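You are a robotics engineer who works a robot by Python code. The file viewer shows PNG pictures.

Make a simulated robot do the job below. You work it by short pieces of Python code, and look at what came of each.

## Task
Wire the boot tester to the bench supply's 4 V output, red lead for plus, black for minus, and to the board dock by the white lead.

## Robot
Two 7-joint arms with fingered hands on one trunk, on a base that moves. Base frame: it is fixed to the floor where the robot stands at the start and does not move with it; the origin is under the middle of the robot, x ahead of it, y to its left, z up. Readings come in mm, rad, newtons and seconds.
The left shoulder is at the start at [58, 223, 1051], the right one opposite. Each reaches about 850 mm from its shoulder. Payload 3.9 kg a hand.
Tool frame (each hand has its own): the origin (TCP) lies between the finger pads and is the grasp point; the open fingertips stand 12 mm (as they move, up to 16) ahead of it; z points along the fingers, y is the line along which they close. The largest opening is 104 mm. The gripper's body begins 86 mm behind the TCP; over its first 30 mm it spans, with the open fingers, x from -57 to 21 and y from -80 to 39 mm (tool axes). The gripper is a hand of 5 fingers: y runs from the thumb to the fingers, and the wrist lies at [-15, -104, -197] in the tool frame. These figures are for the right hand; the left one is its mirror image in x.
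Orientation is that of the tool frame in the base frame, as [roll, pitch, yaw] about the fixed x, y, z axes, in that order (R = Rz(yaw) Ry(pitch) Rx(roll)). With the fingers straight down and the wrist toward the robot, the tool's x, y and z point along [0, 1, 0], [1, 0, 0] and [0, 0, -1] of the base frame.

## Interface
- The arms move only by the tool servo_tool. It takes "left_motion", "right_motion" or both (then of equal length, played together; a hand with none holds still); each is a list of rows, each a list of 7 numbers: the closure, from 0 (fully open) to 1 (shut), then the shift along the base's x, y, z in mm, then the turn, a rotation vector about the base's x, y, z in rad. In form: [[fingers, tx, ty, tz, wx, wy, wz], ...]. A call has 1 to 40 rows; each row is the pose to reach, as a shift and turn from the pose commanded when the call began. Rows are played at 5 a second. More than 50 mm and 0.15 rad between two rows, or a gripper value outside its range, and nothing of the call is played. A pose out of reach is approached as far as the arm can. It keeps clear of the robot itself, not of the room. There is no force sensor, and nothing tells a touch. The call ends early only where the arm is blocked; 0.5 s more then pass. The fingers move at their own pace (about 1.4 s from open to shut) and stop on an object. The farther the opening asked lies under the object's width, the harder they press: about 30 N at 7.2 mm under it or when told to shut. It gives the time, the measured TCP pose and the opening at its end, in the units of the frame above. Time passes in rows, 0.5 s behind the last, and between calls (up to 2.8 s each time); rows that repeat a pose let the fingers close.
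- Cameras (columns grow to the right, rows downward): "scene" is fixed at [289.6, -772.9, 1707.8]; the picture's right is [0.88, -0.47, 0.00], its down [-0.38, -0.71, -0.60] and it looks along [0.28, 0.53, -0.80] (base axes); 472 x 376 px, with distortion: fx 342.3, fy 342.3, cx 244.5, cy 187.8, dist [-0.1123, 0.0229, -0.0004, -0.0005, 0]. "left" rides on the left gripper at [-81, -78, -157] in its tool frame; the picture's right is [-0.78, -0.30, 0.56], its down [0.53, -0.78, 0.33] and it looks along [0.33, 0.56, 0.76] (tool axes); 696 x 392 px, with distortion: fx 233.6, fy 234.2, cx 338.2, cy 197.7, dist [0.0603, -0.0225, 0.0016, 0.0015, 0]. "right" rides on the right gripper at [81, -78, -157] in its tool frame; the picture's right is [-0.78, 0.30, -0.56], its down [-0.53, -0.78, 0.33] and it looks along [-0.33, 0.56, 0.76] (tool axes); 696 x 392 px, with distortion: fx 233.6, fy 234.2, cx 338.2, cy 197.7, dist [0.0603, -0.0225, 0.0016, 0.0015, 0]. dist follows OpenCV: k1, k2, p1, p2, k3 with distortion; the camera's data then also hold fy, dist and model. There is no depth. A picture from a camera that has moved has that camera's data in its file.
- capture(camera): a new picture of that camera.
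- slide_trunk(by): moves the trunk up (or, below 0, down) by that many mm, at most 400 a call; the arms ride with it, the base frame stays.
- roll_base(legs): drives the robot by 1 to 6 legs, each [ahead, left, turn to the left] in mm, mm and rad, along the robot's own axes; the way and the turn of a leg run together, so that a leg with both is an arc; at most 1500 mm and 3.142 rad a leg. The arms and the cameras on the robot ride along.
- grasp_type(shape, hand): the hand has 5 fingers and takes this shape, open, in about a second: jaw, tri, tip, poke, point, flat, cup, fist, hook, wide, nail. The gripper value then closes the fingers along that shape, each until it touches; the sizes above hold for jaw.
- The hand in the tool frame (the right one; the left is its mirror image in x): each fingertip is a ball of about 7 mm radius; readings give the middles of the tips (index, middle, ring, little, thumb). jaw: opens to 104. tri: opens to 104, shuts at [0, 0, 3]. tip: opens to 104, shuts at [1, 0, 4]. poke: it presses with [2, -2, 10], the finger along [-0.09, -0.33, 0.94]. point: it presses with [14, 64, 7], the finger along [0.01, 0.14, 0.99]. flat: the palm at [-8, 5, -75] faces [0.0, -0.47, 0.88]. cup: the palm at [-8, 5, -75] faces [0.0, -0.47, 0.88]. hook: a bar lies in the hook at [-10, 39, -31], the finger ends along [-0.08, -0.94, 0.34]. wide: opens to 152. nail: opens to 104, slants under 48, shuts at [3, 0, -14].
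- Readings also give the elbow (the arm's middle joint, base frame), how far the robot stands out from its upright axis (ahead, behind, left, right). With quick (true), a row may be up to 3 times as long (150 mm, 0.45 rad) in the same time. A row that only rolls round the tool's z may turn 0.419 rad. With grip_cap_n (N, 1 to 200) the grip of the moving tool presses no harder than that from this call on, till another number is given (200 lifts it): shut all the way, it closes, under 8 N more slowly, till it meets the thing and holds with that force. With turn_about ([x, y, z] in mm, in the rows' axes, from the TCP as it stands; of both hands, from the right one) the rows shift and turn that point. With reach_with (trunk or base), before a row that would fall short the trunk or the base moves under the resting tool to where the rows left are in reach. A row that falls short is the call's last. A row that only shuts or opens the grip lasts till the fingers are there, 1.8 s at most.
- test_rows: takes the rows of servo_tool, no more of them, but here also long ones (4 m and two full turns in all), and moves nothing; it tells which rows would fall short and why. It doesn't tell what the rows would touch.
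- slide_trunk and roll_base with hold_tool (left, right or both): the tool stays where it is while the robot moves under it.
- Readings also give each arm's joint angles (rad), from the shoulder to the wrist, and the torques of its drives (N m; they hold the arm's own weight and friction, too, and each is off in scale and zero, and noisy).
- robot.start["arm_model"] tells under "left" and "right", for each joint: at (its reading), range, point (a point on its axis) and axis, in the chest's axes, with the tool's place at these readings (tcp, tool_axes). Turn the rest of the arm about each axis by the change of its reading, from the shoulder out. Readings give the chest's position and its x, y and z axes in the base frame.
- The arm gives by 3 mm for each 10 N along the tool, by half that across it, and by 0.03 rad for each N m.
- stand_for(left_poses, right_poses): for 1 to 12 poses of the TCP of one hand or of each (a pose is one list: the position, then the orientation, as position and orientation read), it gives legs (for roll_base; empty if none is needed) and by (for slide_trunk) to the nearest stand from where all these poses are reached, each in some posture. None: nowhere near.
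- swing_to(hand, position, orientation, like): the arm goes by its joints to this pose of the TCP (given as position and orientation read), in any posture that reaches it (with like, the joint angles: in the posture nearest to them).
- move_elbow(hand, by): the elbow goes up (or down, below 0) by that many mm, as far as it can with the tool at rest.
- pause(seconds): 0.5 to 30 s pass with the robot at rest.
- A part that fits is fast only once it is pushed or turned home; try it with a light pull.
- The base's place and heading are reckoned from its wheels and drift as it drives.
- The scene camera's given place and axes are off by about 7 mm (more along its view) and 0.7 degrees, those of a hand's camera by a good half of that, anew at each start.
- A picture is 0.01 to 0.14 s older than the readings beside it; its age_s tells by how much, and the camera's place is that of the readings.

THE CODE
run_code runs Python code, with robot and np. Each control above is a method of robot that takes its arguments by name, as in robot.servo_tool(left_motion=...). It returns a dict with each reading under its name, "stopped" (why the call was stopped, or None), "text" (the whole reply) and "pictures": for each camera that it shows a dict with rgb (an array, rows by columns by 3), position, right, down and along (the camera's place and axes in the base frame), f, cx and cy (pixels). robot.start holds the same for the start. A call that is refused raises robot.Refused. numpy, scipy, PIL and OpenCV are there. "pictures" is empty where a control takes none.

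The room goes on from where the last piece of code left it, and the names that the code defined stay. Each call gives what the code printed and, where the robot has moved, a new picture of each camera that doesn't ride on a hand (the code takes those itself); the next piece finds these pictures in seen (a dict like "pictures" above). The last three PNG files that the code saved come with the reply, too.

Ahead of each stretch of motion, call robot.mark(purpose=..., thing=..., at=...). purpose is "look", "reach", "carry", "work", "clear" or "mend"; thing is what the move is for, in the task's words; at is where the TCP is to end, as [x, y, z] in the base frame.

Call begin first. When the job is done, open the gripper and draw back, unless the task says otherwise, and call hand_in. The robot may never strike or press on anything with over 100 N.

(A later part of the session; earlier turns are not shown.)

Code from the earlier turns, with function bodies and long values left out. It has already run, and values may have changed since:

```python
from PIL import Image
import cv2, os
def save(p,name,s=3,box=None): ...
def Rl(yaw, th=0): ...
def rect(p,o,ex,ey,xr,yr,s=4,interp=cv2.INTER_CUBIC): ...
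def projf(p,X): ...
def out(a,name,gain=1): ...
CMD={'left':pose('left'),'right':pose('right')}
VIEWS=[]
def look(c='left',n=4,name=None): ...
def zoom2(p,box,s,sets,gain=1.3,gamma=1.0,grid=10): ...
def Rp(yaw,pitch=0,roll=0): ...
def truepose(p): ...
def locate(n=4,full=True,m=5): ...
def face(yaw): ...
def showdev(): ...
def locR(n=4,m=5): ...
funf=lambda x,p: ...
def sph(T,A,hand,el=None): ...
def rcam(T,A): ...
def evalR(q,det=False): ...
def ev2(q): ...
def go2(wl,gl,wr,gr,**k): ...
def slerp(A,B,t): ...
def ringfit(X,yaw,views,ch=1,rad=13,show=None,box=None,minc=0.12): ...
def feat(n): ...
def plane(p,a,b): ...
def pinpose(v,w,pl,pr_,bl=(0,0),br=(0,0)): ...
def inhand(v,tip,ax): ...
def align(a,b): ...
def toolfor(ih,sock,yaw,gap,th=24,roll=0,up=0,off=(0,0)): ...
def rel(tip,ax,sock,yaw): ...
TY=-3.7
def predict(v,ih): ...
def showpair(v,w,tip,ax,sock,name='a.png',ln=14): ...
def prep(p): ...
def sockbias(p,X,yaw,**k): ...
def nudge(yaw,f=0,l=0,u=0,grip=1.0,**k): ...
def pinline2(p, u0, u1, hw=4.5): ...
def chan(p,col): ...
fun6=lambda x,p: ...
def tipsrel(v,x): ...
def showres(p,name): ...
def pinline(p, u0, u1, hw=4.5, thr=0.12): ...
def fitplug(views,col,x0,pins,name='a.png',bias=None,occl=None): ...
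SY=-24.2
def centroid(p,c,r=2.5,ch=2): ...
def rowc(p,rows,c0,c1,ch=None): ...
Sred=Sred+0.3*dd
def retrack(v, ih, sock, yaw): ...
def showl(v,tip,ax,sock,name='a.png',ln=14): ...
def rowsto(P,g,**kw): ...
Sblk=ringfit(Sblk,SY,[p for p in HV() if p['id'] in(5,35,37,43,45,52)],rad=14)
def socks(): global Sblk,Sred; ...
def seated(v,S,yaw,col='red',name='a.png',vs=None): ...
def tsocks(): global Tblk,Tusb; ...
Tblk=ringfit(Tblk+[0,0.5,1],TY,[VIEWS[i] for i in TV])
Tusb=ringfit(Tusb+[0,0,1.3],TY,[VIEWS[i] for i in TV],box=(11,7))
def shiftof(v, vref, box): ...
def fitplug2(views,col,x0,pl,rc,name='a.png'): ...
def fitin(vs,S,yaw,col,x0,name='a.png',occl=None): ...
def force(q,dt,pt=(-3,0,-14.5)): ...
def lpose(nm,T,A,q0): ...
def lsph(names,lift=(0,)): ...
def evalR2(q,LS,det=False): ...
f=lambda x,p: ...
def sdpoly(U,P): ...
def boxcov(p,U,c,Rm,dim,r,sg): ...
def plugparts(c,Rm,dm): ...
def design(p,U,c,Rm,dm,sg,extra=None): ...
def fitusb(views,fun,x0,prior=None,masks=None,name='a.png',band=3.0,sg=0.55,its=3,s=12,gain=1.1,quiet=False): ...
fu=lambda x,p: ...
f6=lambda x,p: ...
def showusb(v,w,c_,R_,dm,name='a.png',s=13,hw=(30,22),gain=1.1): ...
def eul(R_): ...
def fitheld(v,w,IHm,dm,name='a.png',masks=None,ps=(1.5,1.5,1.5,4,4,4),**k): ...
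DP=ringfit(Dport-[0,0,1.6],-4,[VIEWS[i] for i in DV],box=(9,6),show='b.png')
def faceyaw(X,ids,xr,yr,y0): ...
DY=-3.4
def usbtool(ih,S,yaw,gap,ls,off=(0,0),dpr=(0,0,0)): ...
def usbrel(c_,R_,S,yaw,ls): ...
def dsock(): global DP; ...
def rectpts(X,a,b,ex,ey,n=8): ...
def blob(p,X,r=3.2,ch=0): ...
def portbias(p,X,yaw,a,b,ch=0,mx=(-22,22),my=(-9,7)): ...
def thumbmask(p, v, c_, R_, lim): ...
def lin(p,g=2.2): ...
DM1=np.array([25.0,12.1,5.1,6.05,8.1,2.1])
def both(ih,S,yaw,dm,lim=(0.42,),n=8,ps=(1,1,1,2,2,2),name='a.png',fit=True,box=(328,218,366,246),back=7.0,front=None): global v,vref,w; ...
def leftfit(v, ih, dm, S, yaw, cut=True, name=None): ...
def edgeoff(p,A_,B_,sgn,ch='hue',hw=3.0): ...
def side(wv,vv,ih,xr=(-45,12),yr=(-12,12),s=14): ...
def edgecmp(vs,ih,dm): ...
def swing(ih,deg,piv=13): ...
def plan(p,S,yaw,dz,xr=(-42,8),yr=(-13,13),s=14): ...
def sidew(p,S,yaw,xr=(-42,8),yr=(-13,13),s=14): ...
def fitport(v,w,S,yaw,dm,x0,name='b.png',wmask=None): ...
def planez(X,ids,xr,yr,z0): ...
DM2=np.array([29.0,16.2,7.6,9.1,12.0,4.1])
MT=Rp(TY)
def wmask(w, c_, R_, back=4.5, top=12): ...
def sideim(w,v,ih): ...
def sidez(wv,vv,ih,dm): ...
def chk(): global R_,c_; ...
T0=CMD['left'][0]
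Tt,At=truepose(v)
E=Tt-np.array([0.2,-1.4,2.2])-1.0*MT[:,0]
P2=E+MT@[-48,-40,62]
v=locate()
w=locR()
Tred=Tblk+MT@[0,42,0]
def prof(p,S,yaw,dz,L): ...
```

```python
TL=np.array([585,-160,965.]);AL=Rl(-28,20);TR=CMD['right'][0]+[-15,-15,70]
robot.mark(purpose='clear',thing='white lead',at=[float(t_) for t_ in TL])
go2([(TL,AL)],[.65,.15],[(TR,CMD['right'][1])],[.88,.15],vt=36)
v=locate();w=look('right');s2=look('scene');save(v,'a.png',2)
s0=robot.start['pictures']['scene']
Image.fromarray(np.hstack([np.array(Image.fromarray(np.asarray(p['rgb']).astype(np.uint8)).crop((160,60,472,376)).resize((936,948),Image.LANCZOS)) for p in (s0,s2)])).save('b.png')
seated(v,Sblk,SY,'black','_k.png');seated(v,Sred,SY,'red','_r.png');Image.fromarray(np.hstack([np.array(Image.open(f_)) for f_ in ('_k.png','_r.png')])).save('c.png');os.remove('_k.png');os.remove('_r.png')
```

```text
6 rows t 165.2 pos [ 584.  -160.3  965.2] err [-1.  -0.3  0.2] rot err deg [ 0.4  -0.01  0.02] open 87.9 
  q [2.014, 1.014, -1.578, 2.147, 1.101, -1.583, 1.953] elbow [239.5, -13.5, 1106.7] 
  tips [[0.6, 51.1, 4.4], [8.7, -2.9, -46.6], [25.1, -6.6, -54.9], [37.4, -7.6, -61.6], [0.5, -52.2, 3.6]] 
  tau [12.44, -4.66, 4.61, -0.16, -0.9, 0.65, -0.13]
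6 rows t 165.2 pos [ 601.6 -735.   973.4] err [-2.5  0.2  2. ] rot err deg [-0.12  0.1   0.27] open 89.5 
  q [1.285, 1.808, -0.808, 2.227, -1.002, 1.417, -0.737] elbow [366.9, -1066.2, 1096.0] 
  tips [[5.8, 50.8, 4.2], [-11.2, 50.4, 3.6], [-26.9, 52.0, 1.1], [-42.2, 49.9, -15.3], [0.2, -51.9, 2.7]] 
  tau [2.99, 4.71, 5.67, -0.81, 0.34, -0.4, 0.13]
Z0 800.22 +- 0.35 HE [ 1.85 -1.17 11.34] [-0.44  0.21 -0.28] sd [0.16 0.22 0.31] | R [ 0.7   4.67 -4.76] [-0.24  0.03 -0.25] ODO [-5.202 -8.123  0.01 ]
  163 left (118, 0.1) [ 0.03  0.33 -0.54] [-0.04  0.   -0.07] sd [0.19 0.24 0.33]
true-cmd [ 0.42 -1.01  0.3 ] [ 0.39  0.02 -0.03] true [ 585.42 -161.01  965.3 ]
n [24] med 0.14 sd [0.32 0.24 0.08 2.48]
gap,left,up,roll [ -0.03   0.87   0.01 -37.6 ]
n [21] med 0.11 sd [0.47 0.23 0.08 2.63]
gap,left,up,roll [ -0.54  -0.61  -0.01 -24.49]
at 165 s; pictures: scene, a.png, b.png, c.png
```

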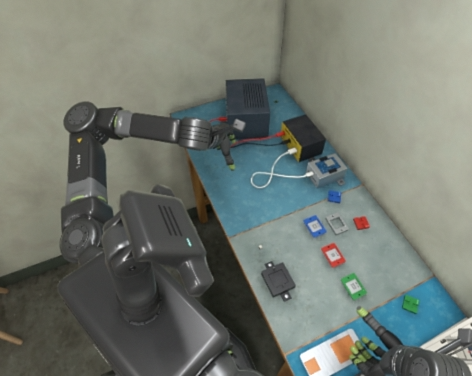

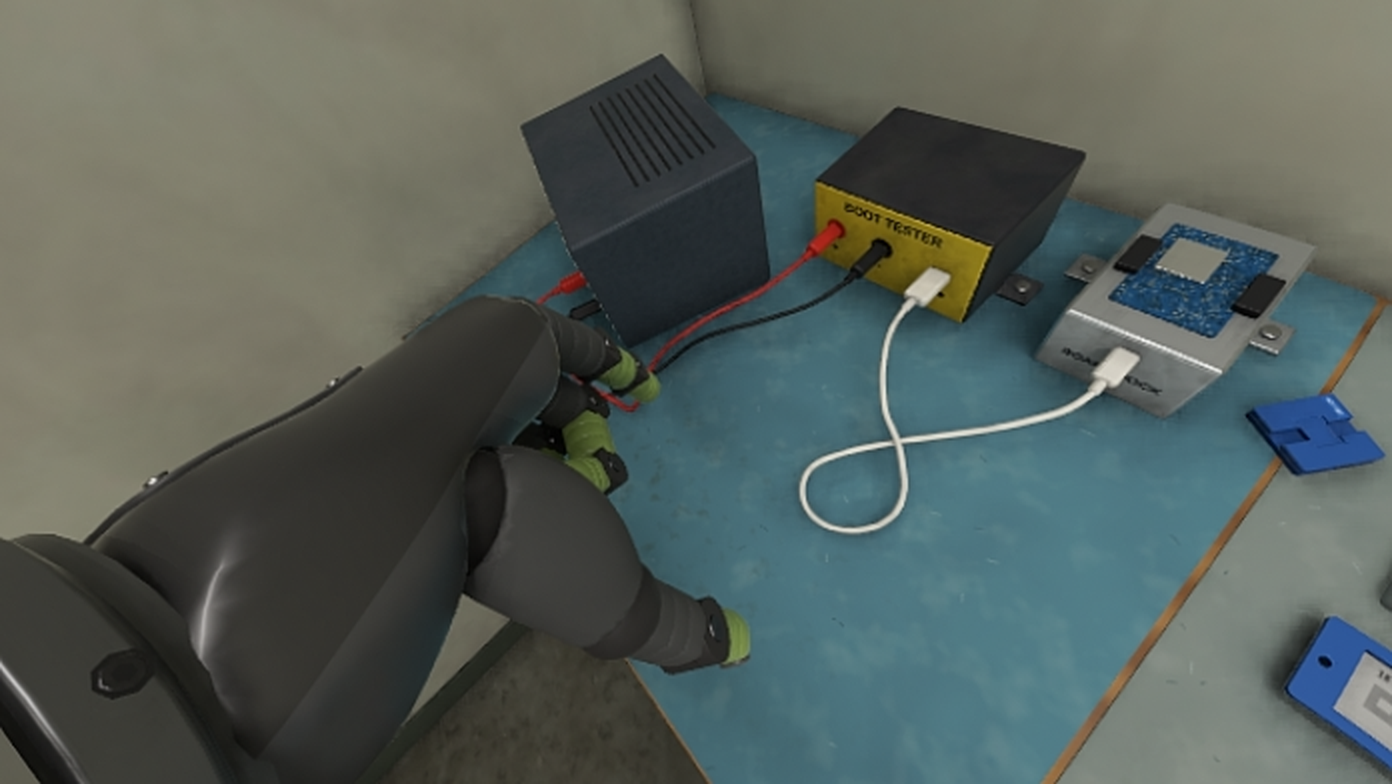

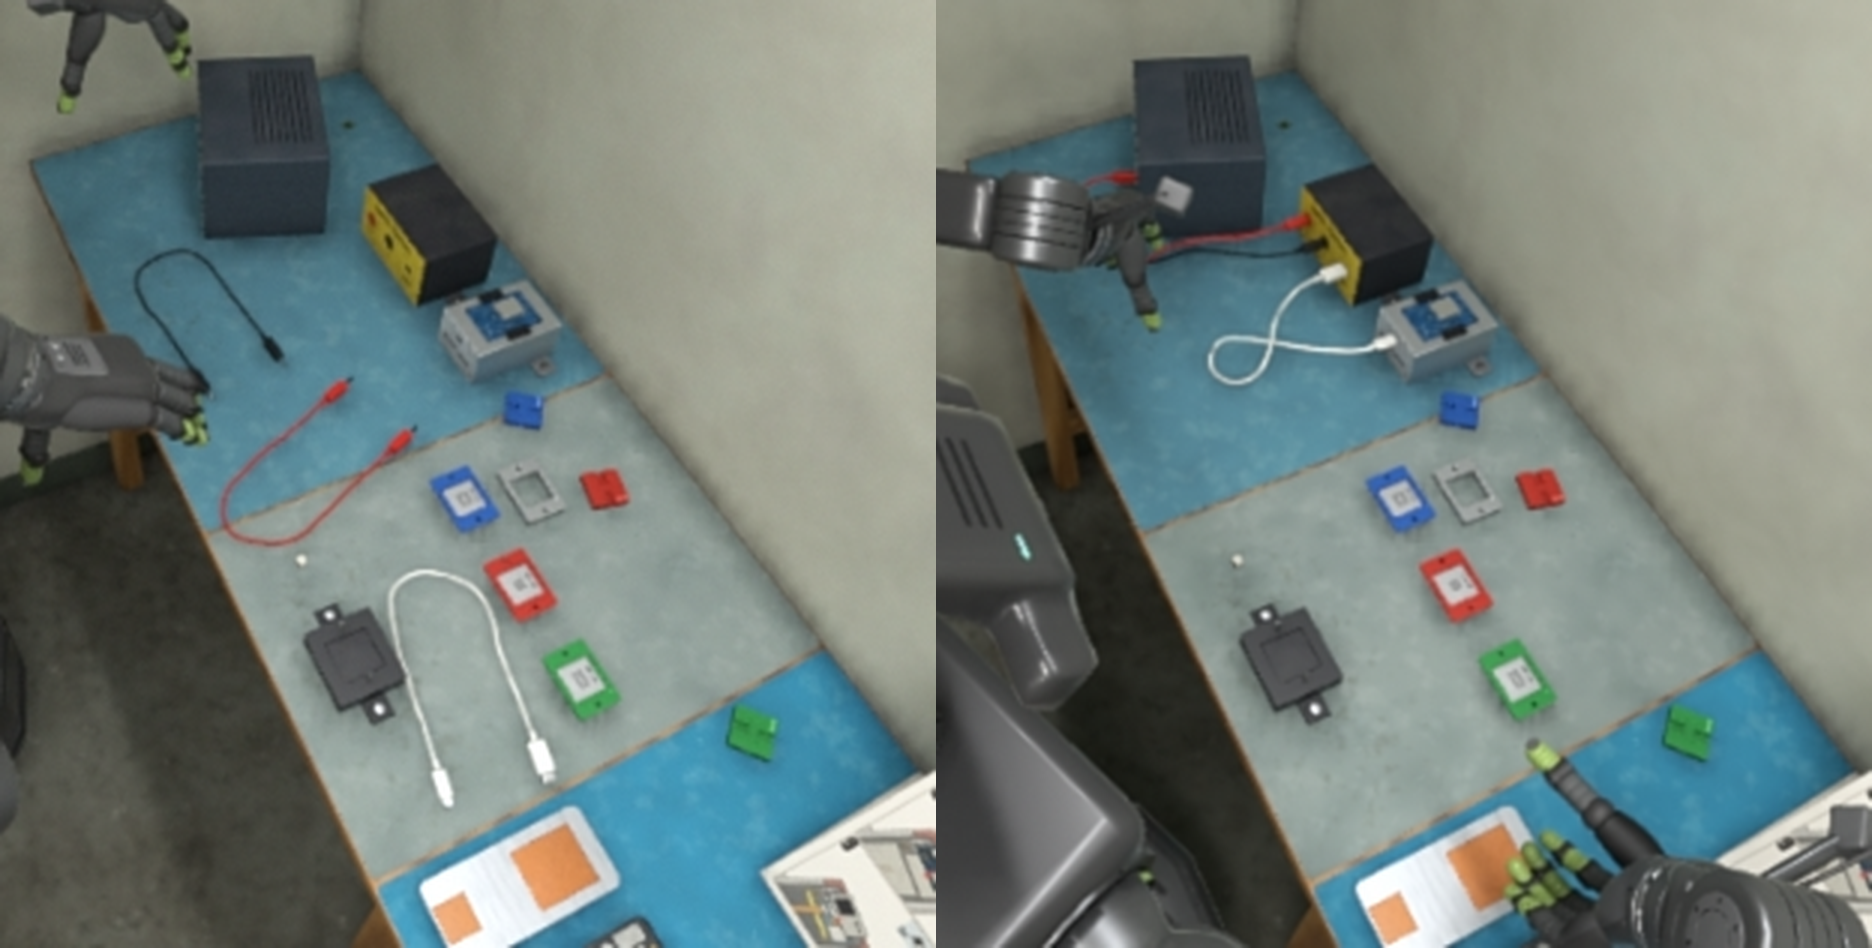

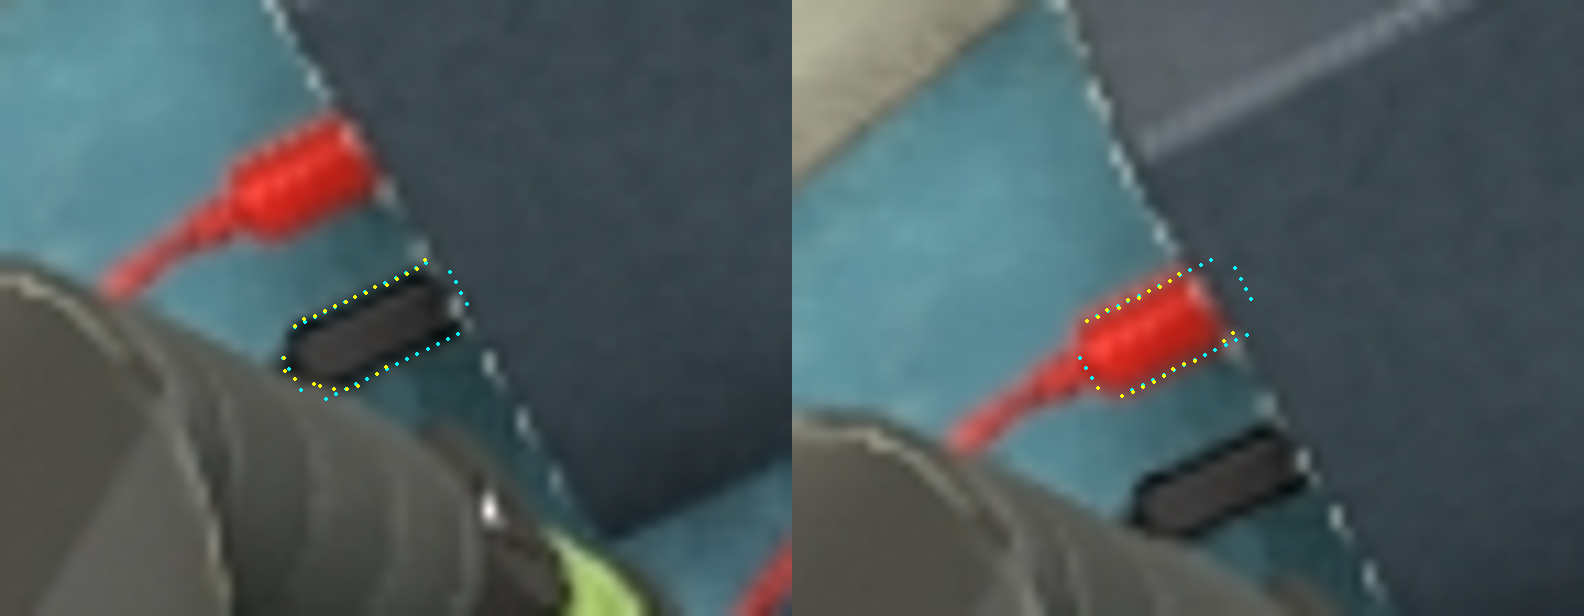

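```python
ex,ey=face(SY);n=np.cross(ex,ey);sc=[]
for p in VIEWS:
    d=p['position']-Sred;u=projf(p,Sred)[0]
    if p['cam']!='scene' and d@n>0 and -d@p['along']>40 and 10<u[0]<686 and 10<u[1]<380: sc.append((float(d@n/np.linalg.norm(d)**2),p['id']))
sc.sort(reverse=True);print(sc[:6])
ims=[rect(VIEWS[i],Sred,ex,ey,(-140,75),(-45,88),3.2) for _,i in sc[:4]]
top=np.vstack([np.hstack(ims[:2]),np.hstack(ims[2:])]);out(top,'a.png',1.5)
out(rect(VIEWS[8],Tblk,*face(TY),(-75,75),(-45,40),6),'b.png',1.3)
```

```text
[(0.0013172563674859852, 45), (0.0012614813362453916, 37), (0.0011040066836607743, 43), (0.0010735260261067804, 52), (0.0008459671714370136, 35), (0.0006364700737938826, 89)]
at 165 s; pictures: a.png, b.png
```

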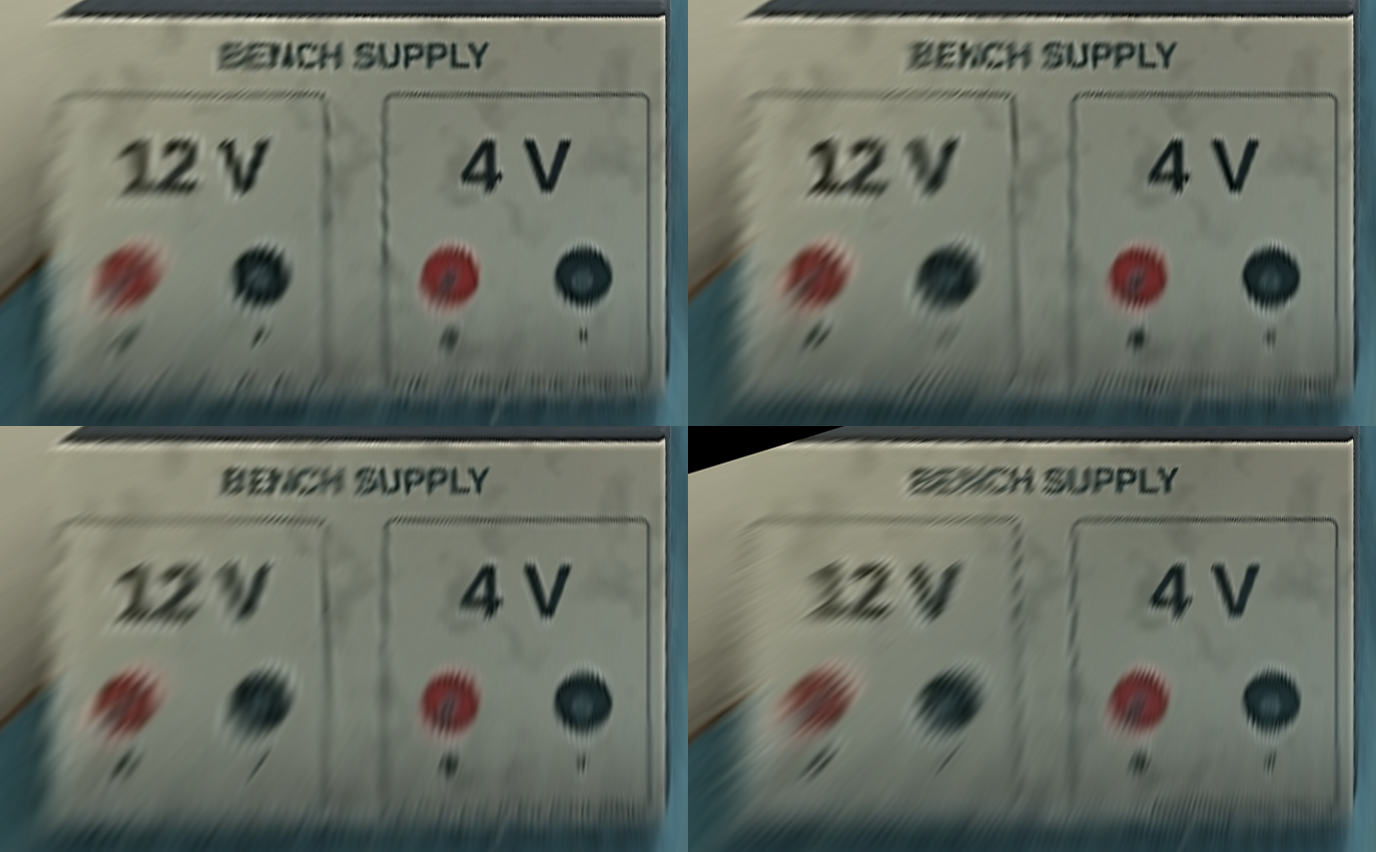

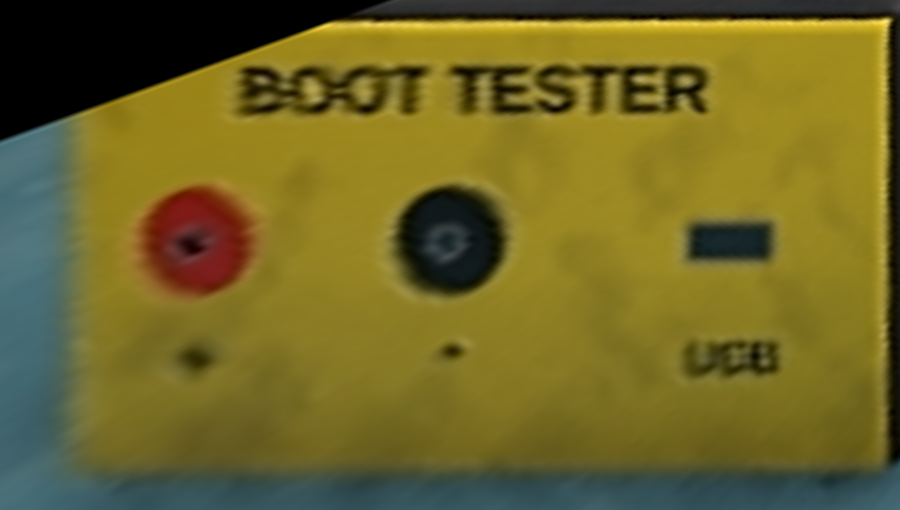

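Request:
hand_in()

```text
Handed in.
```

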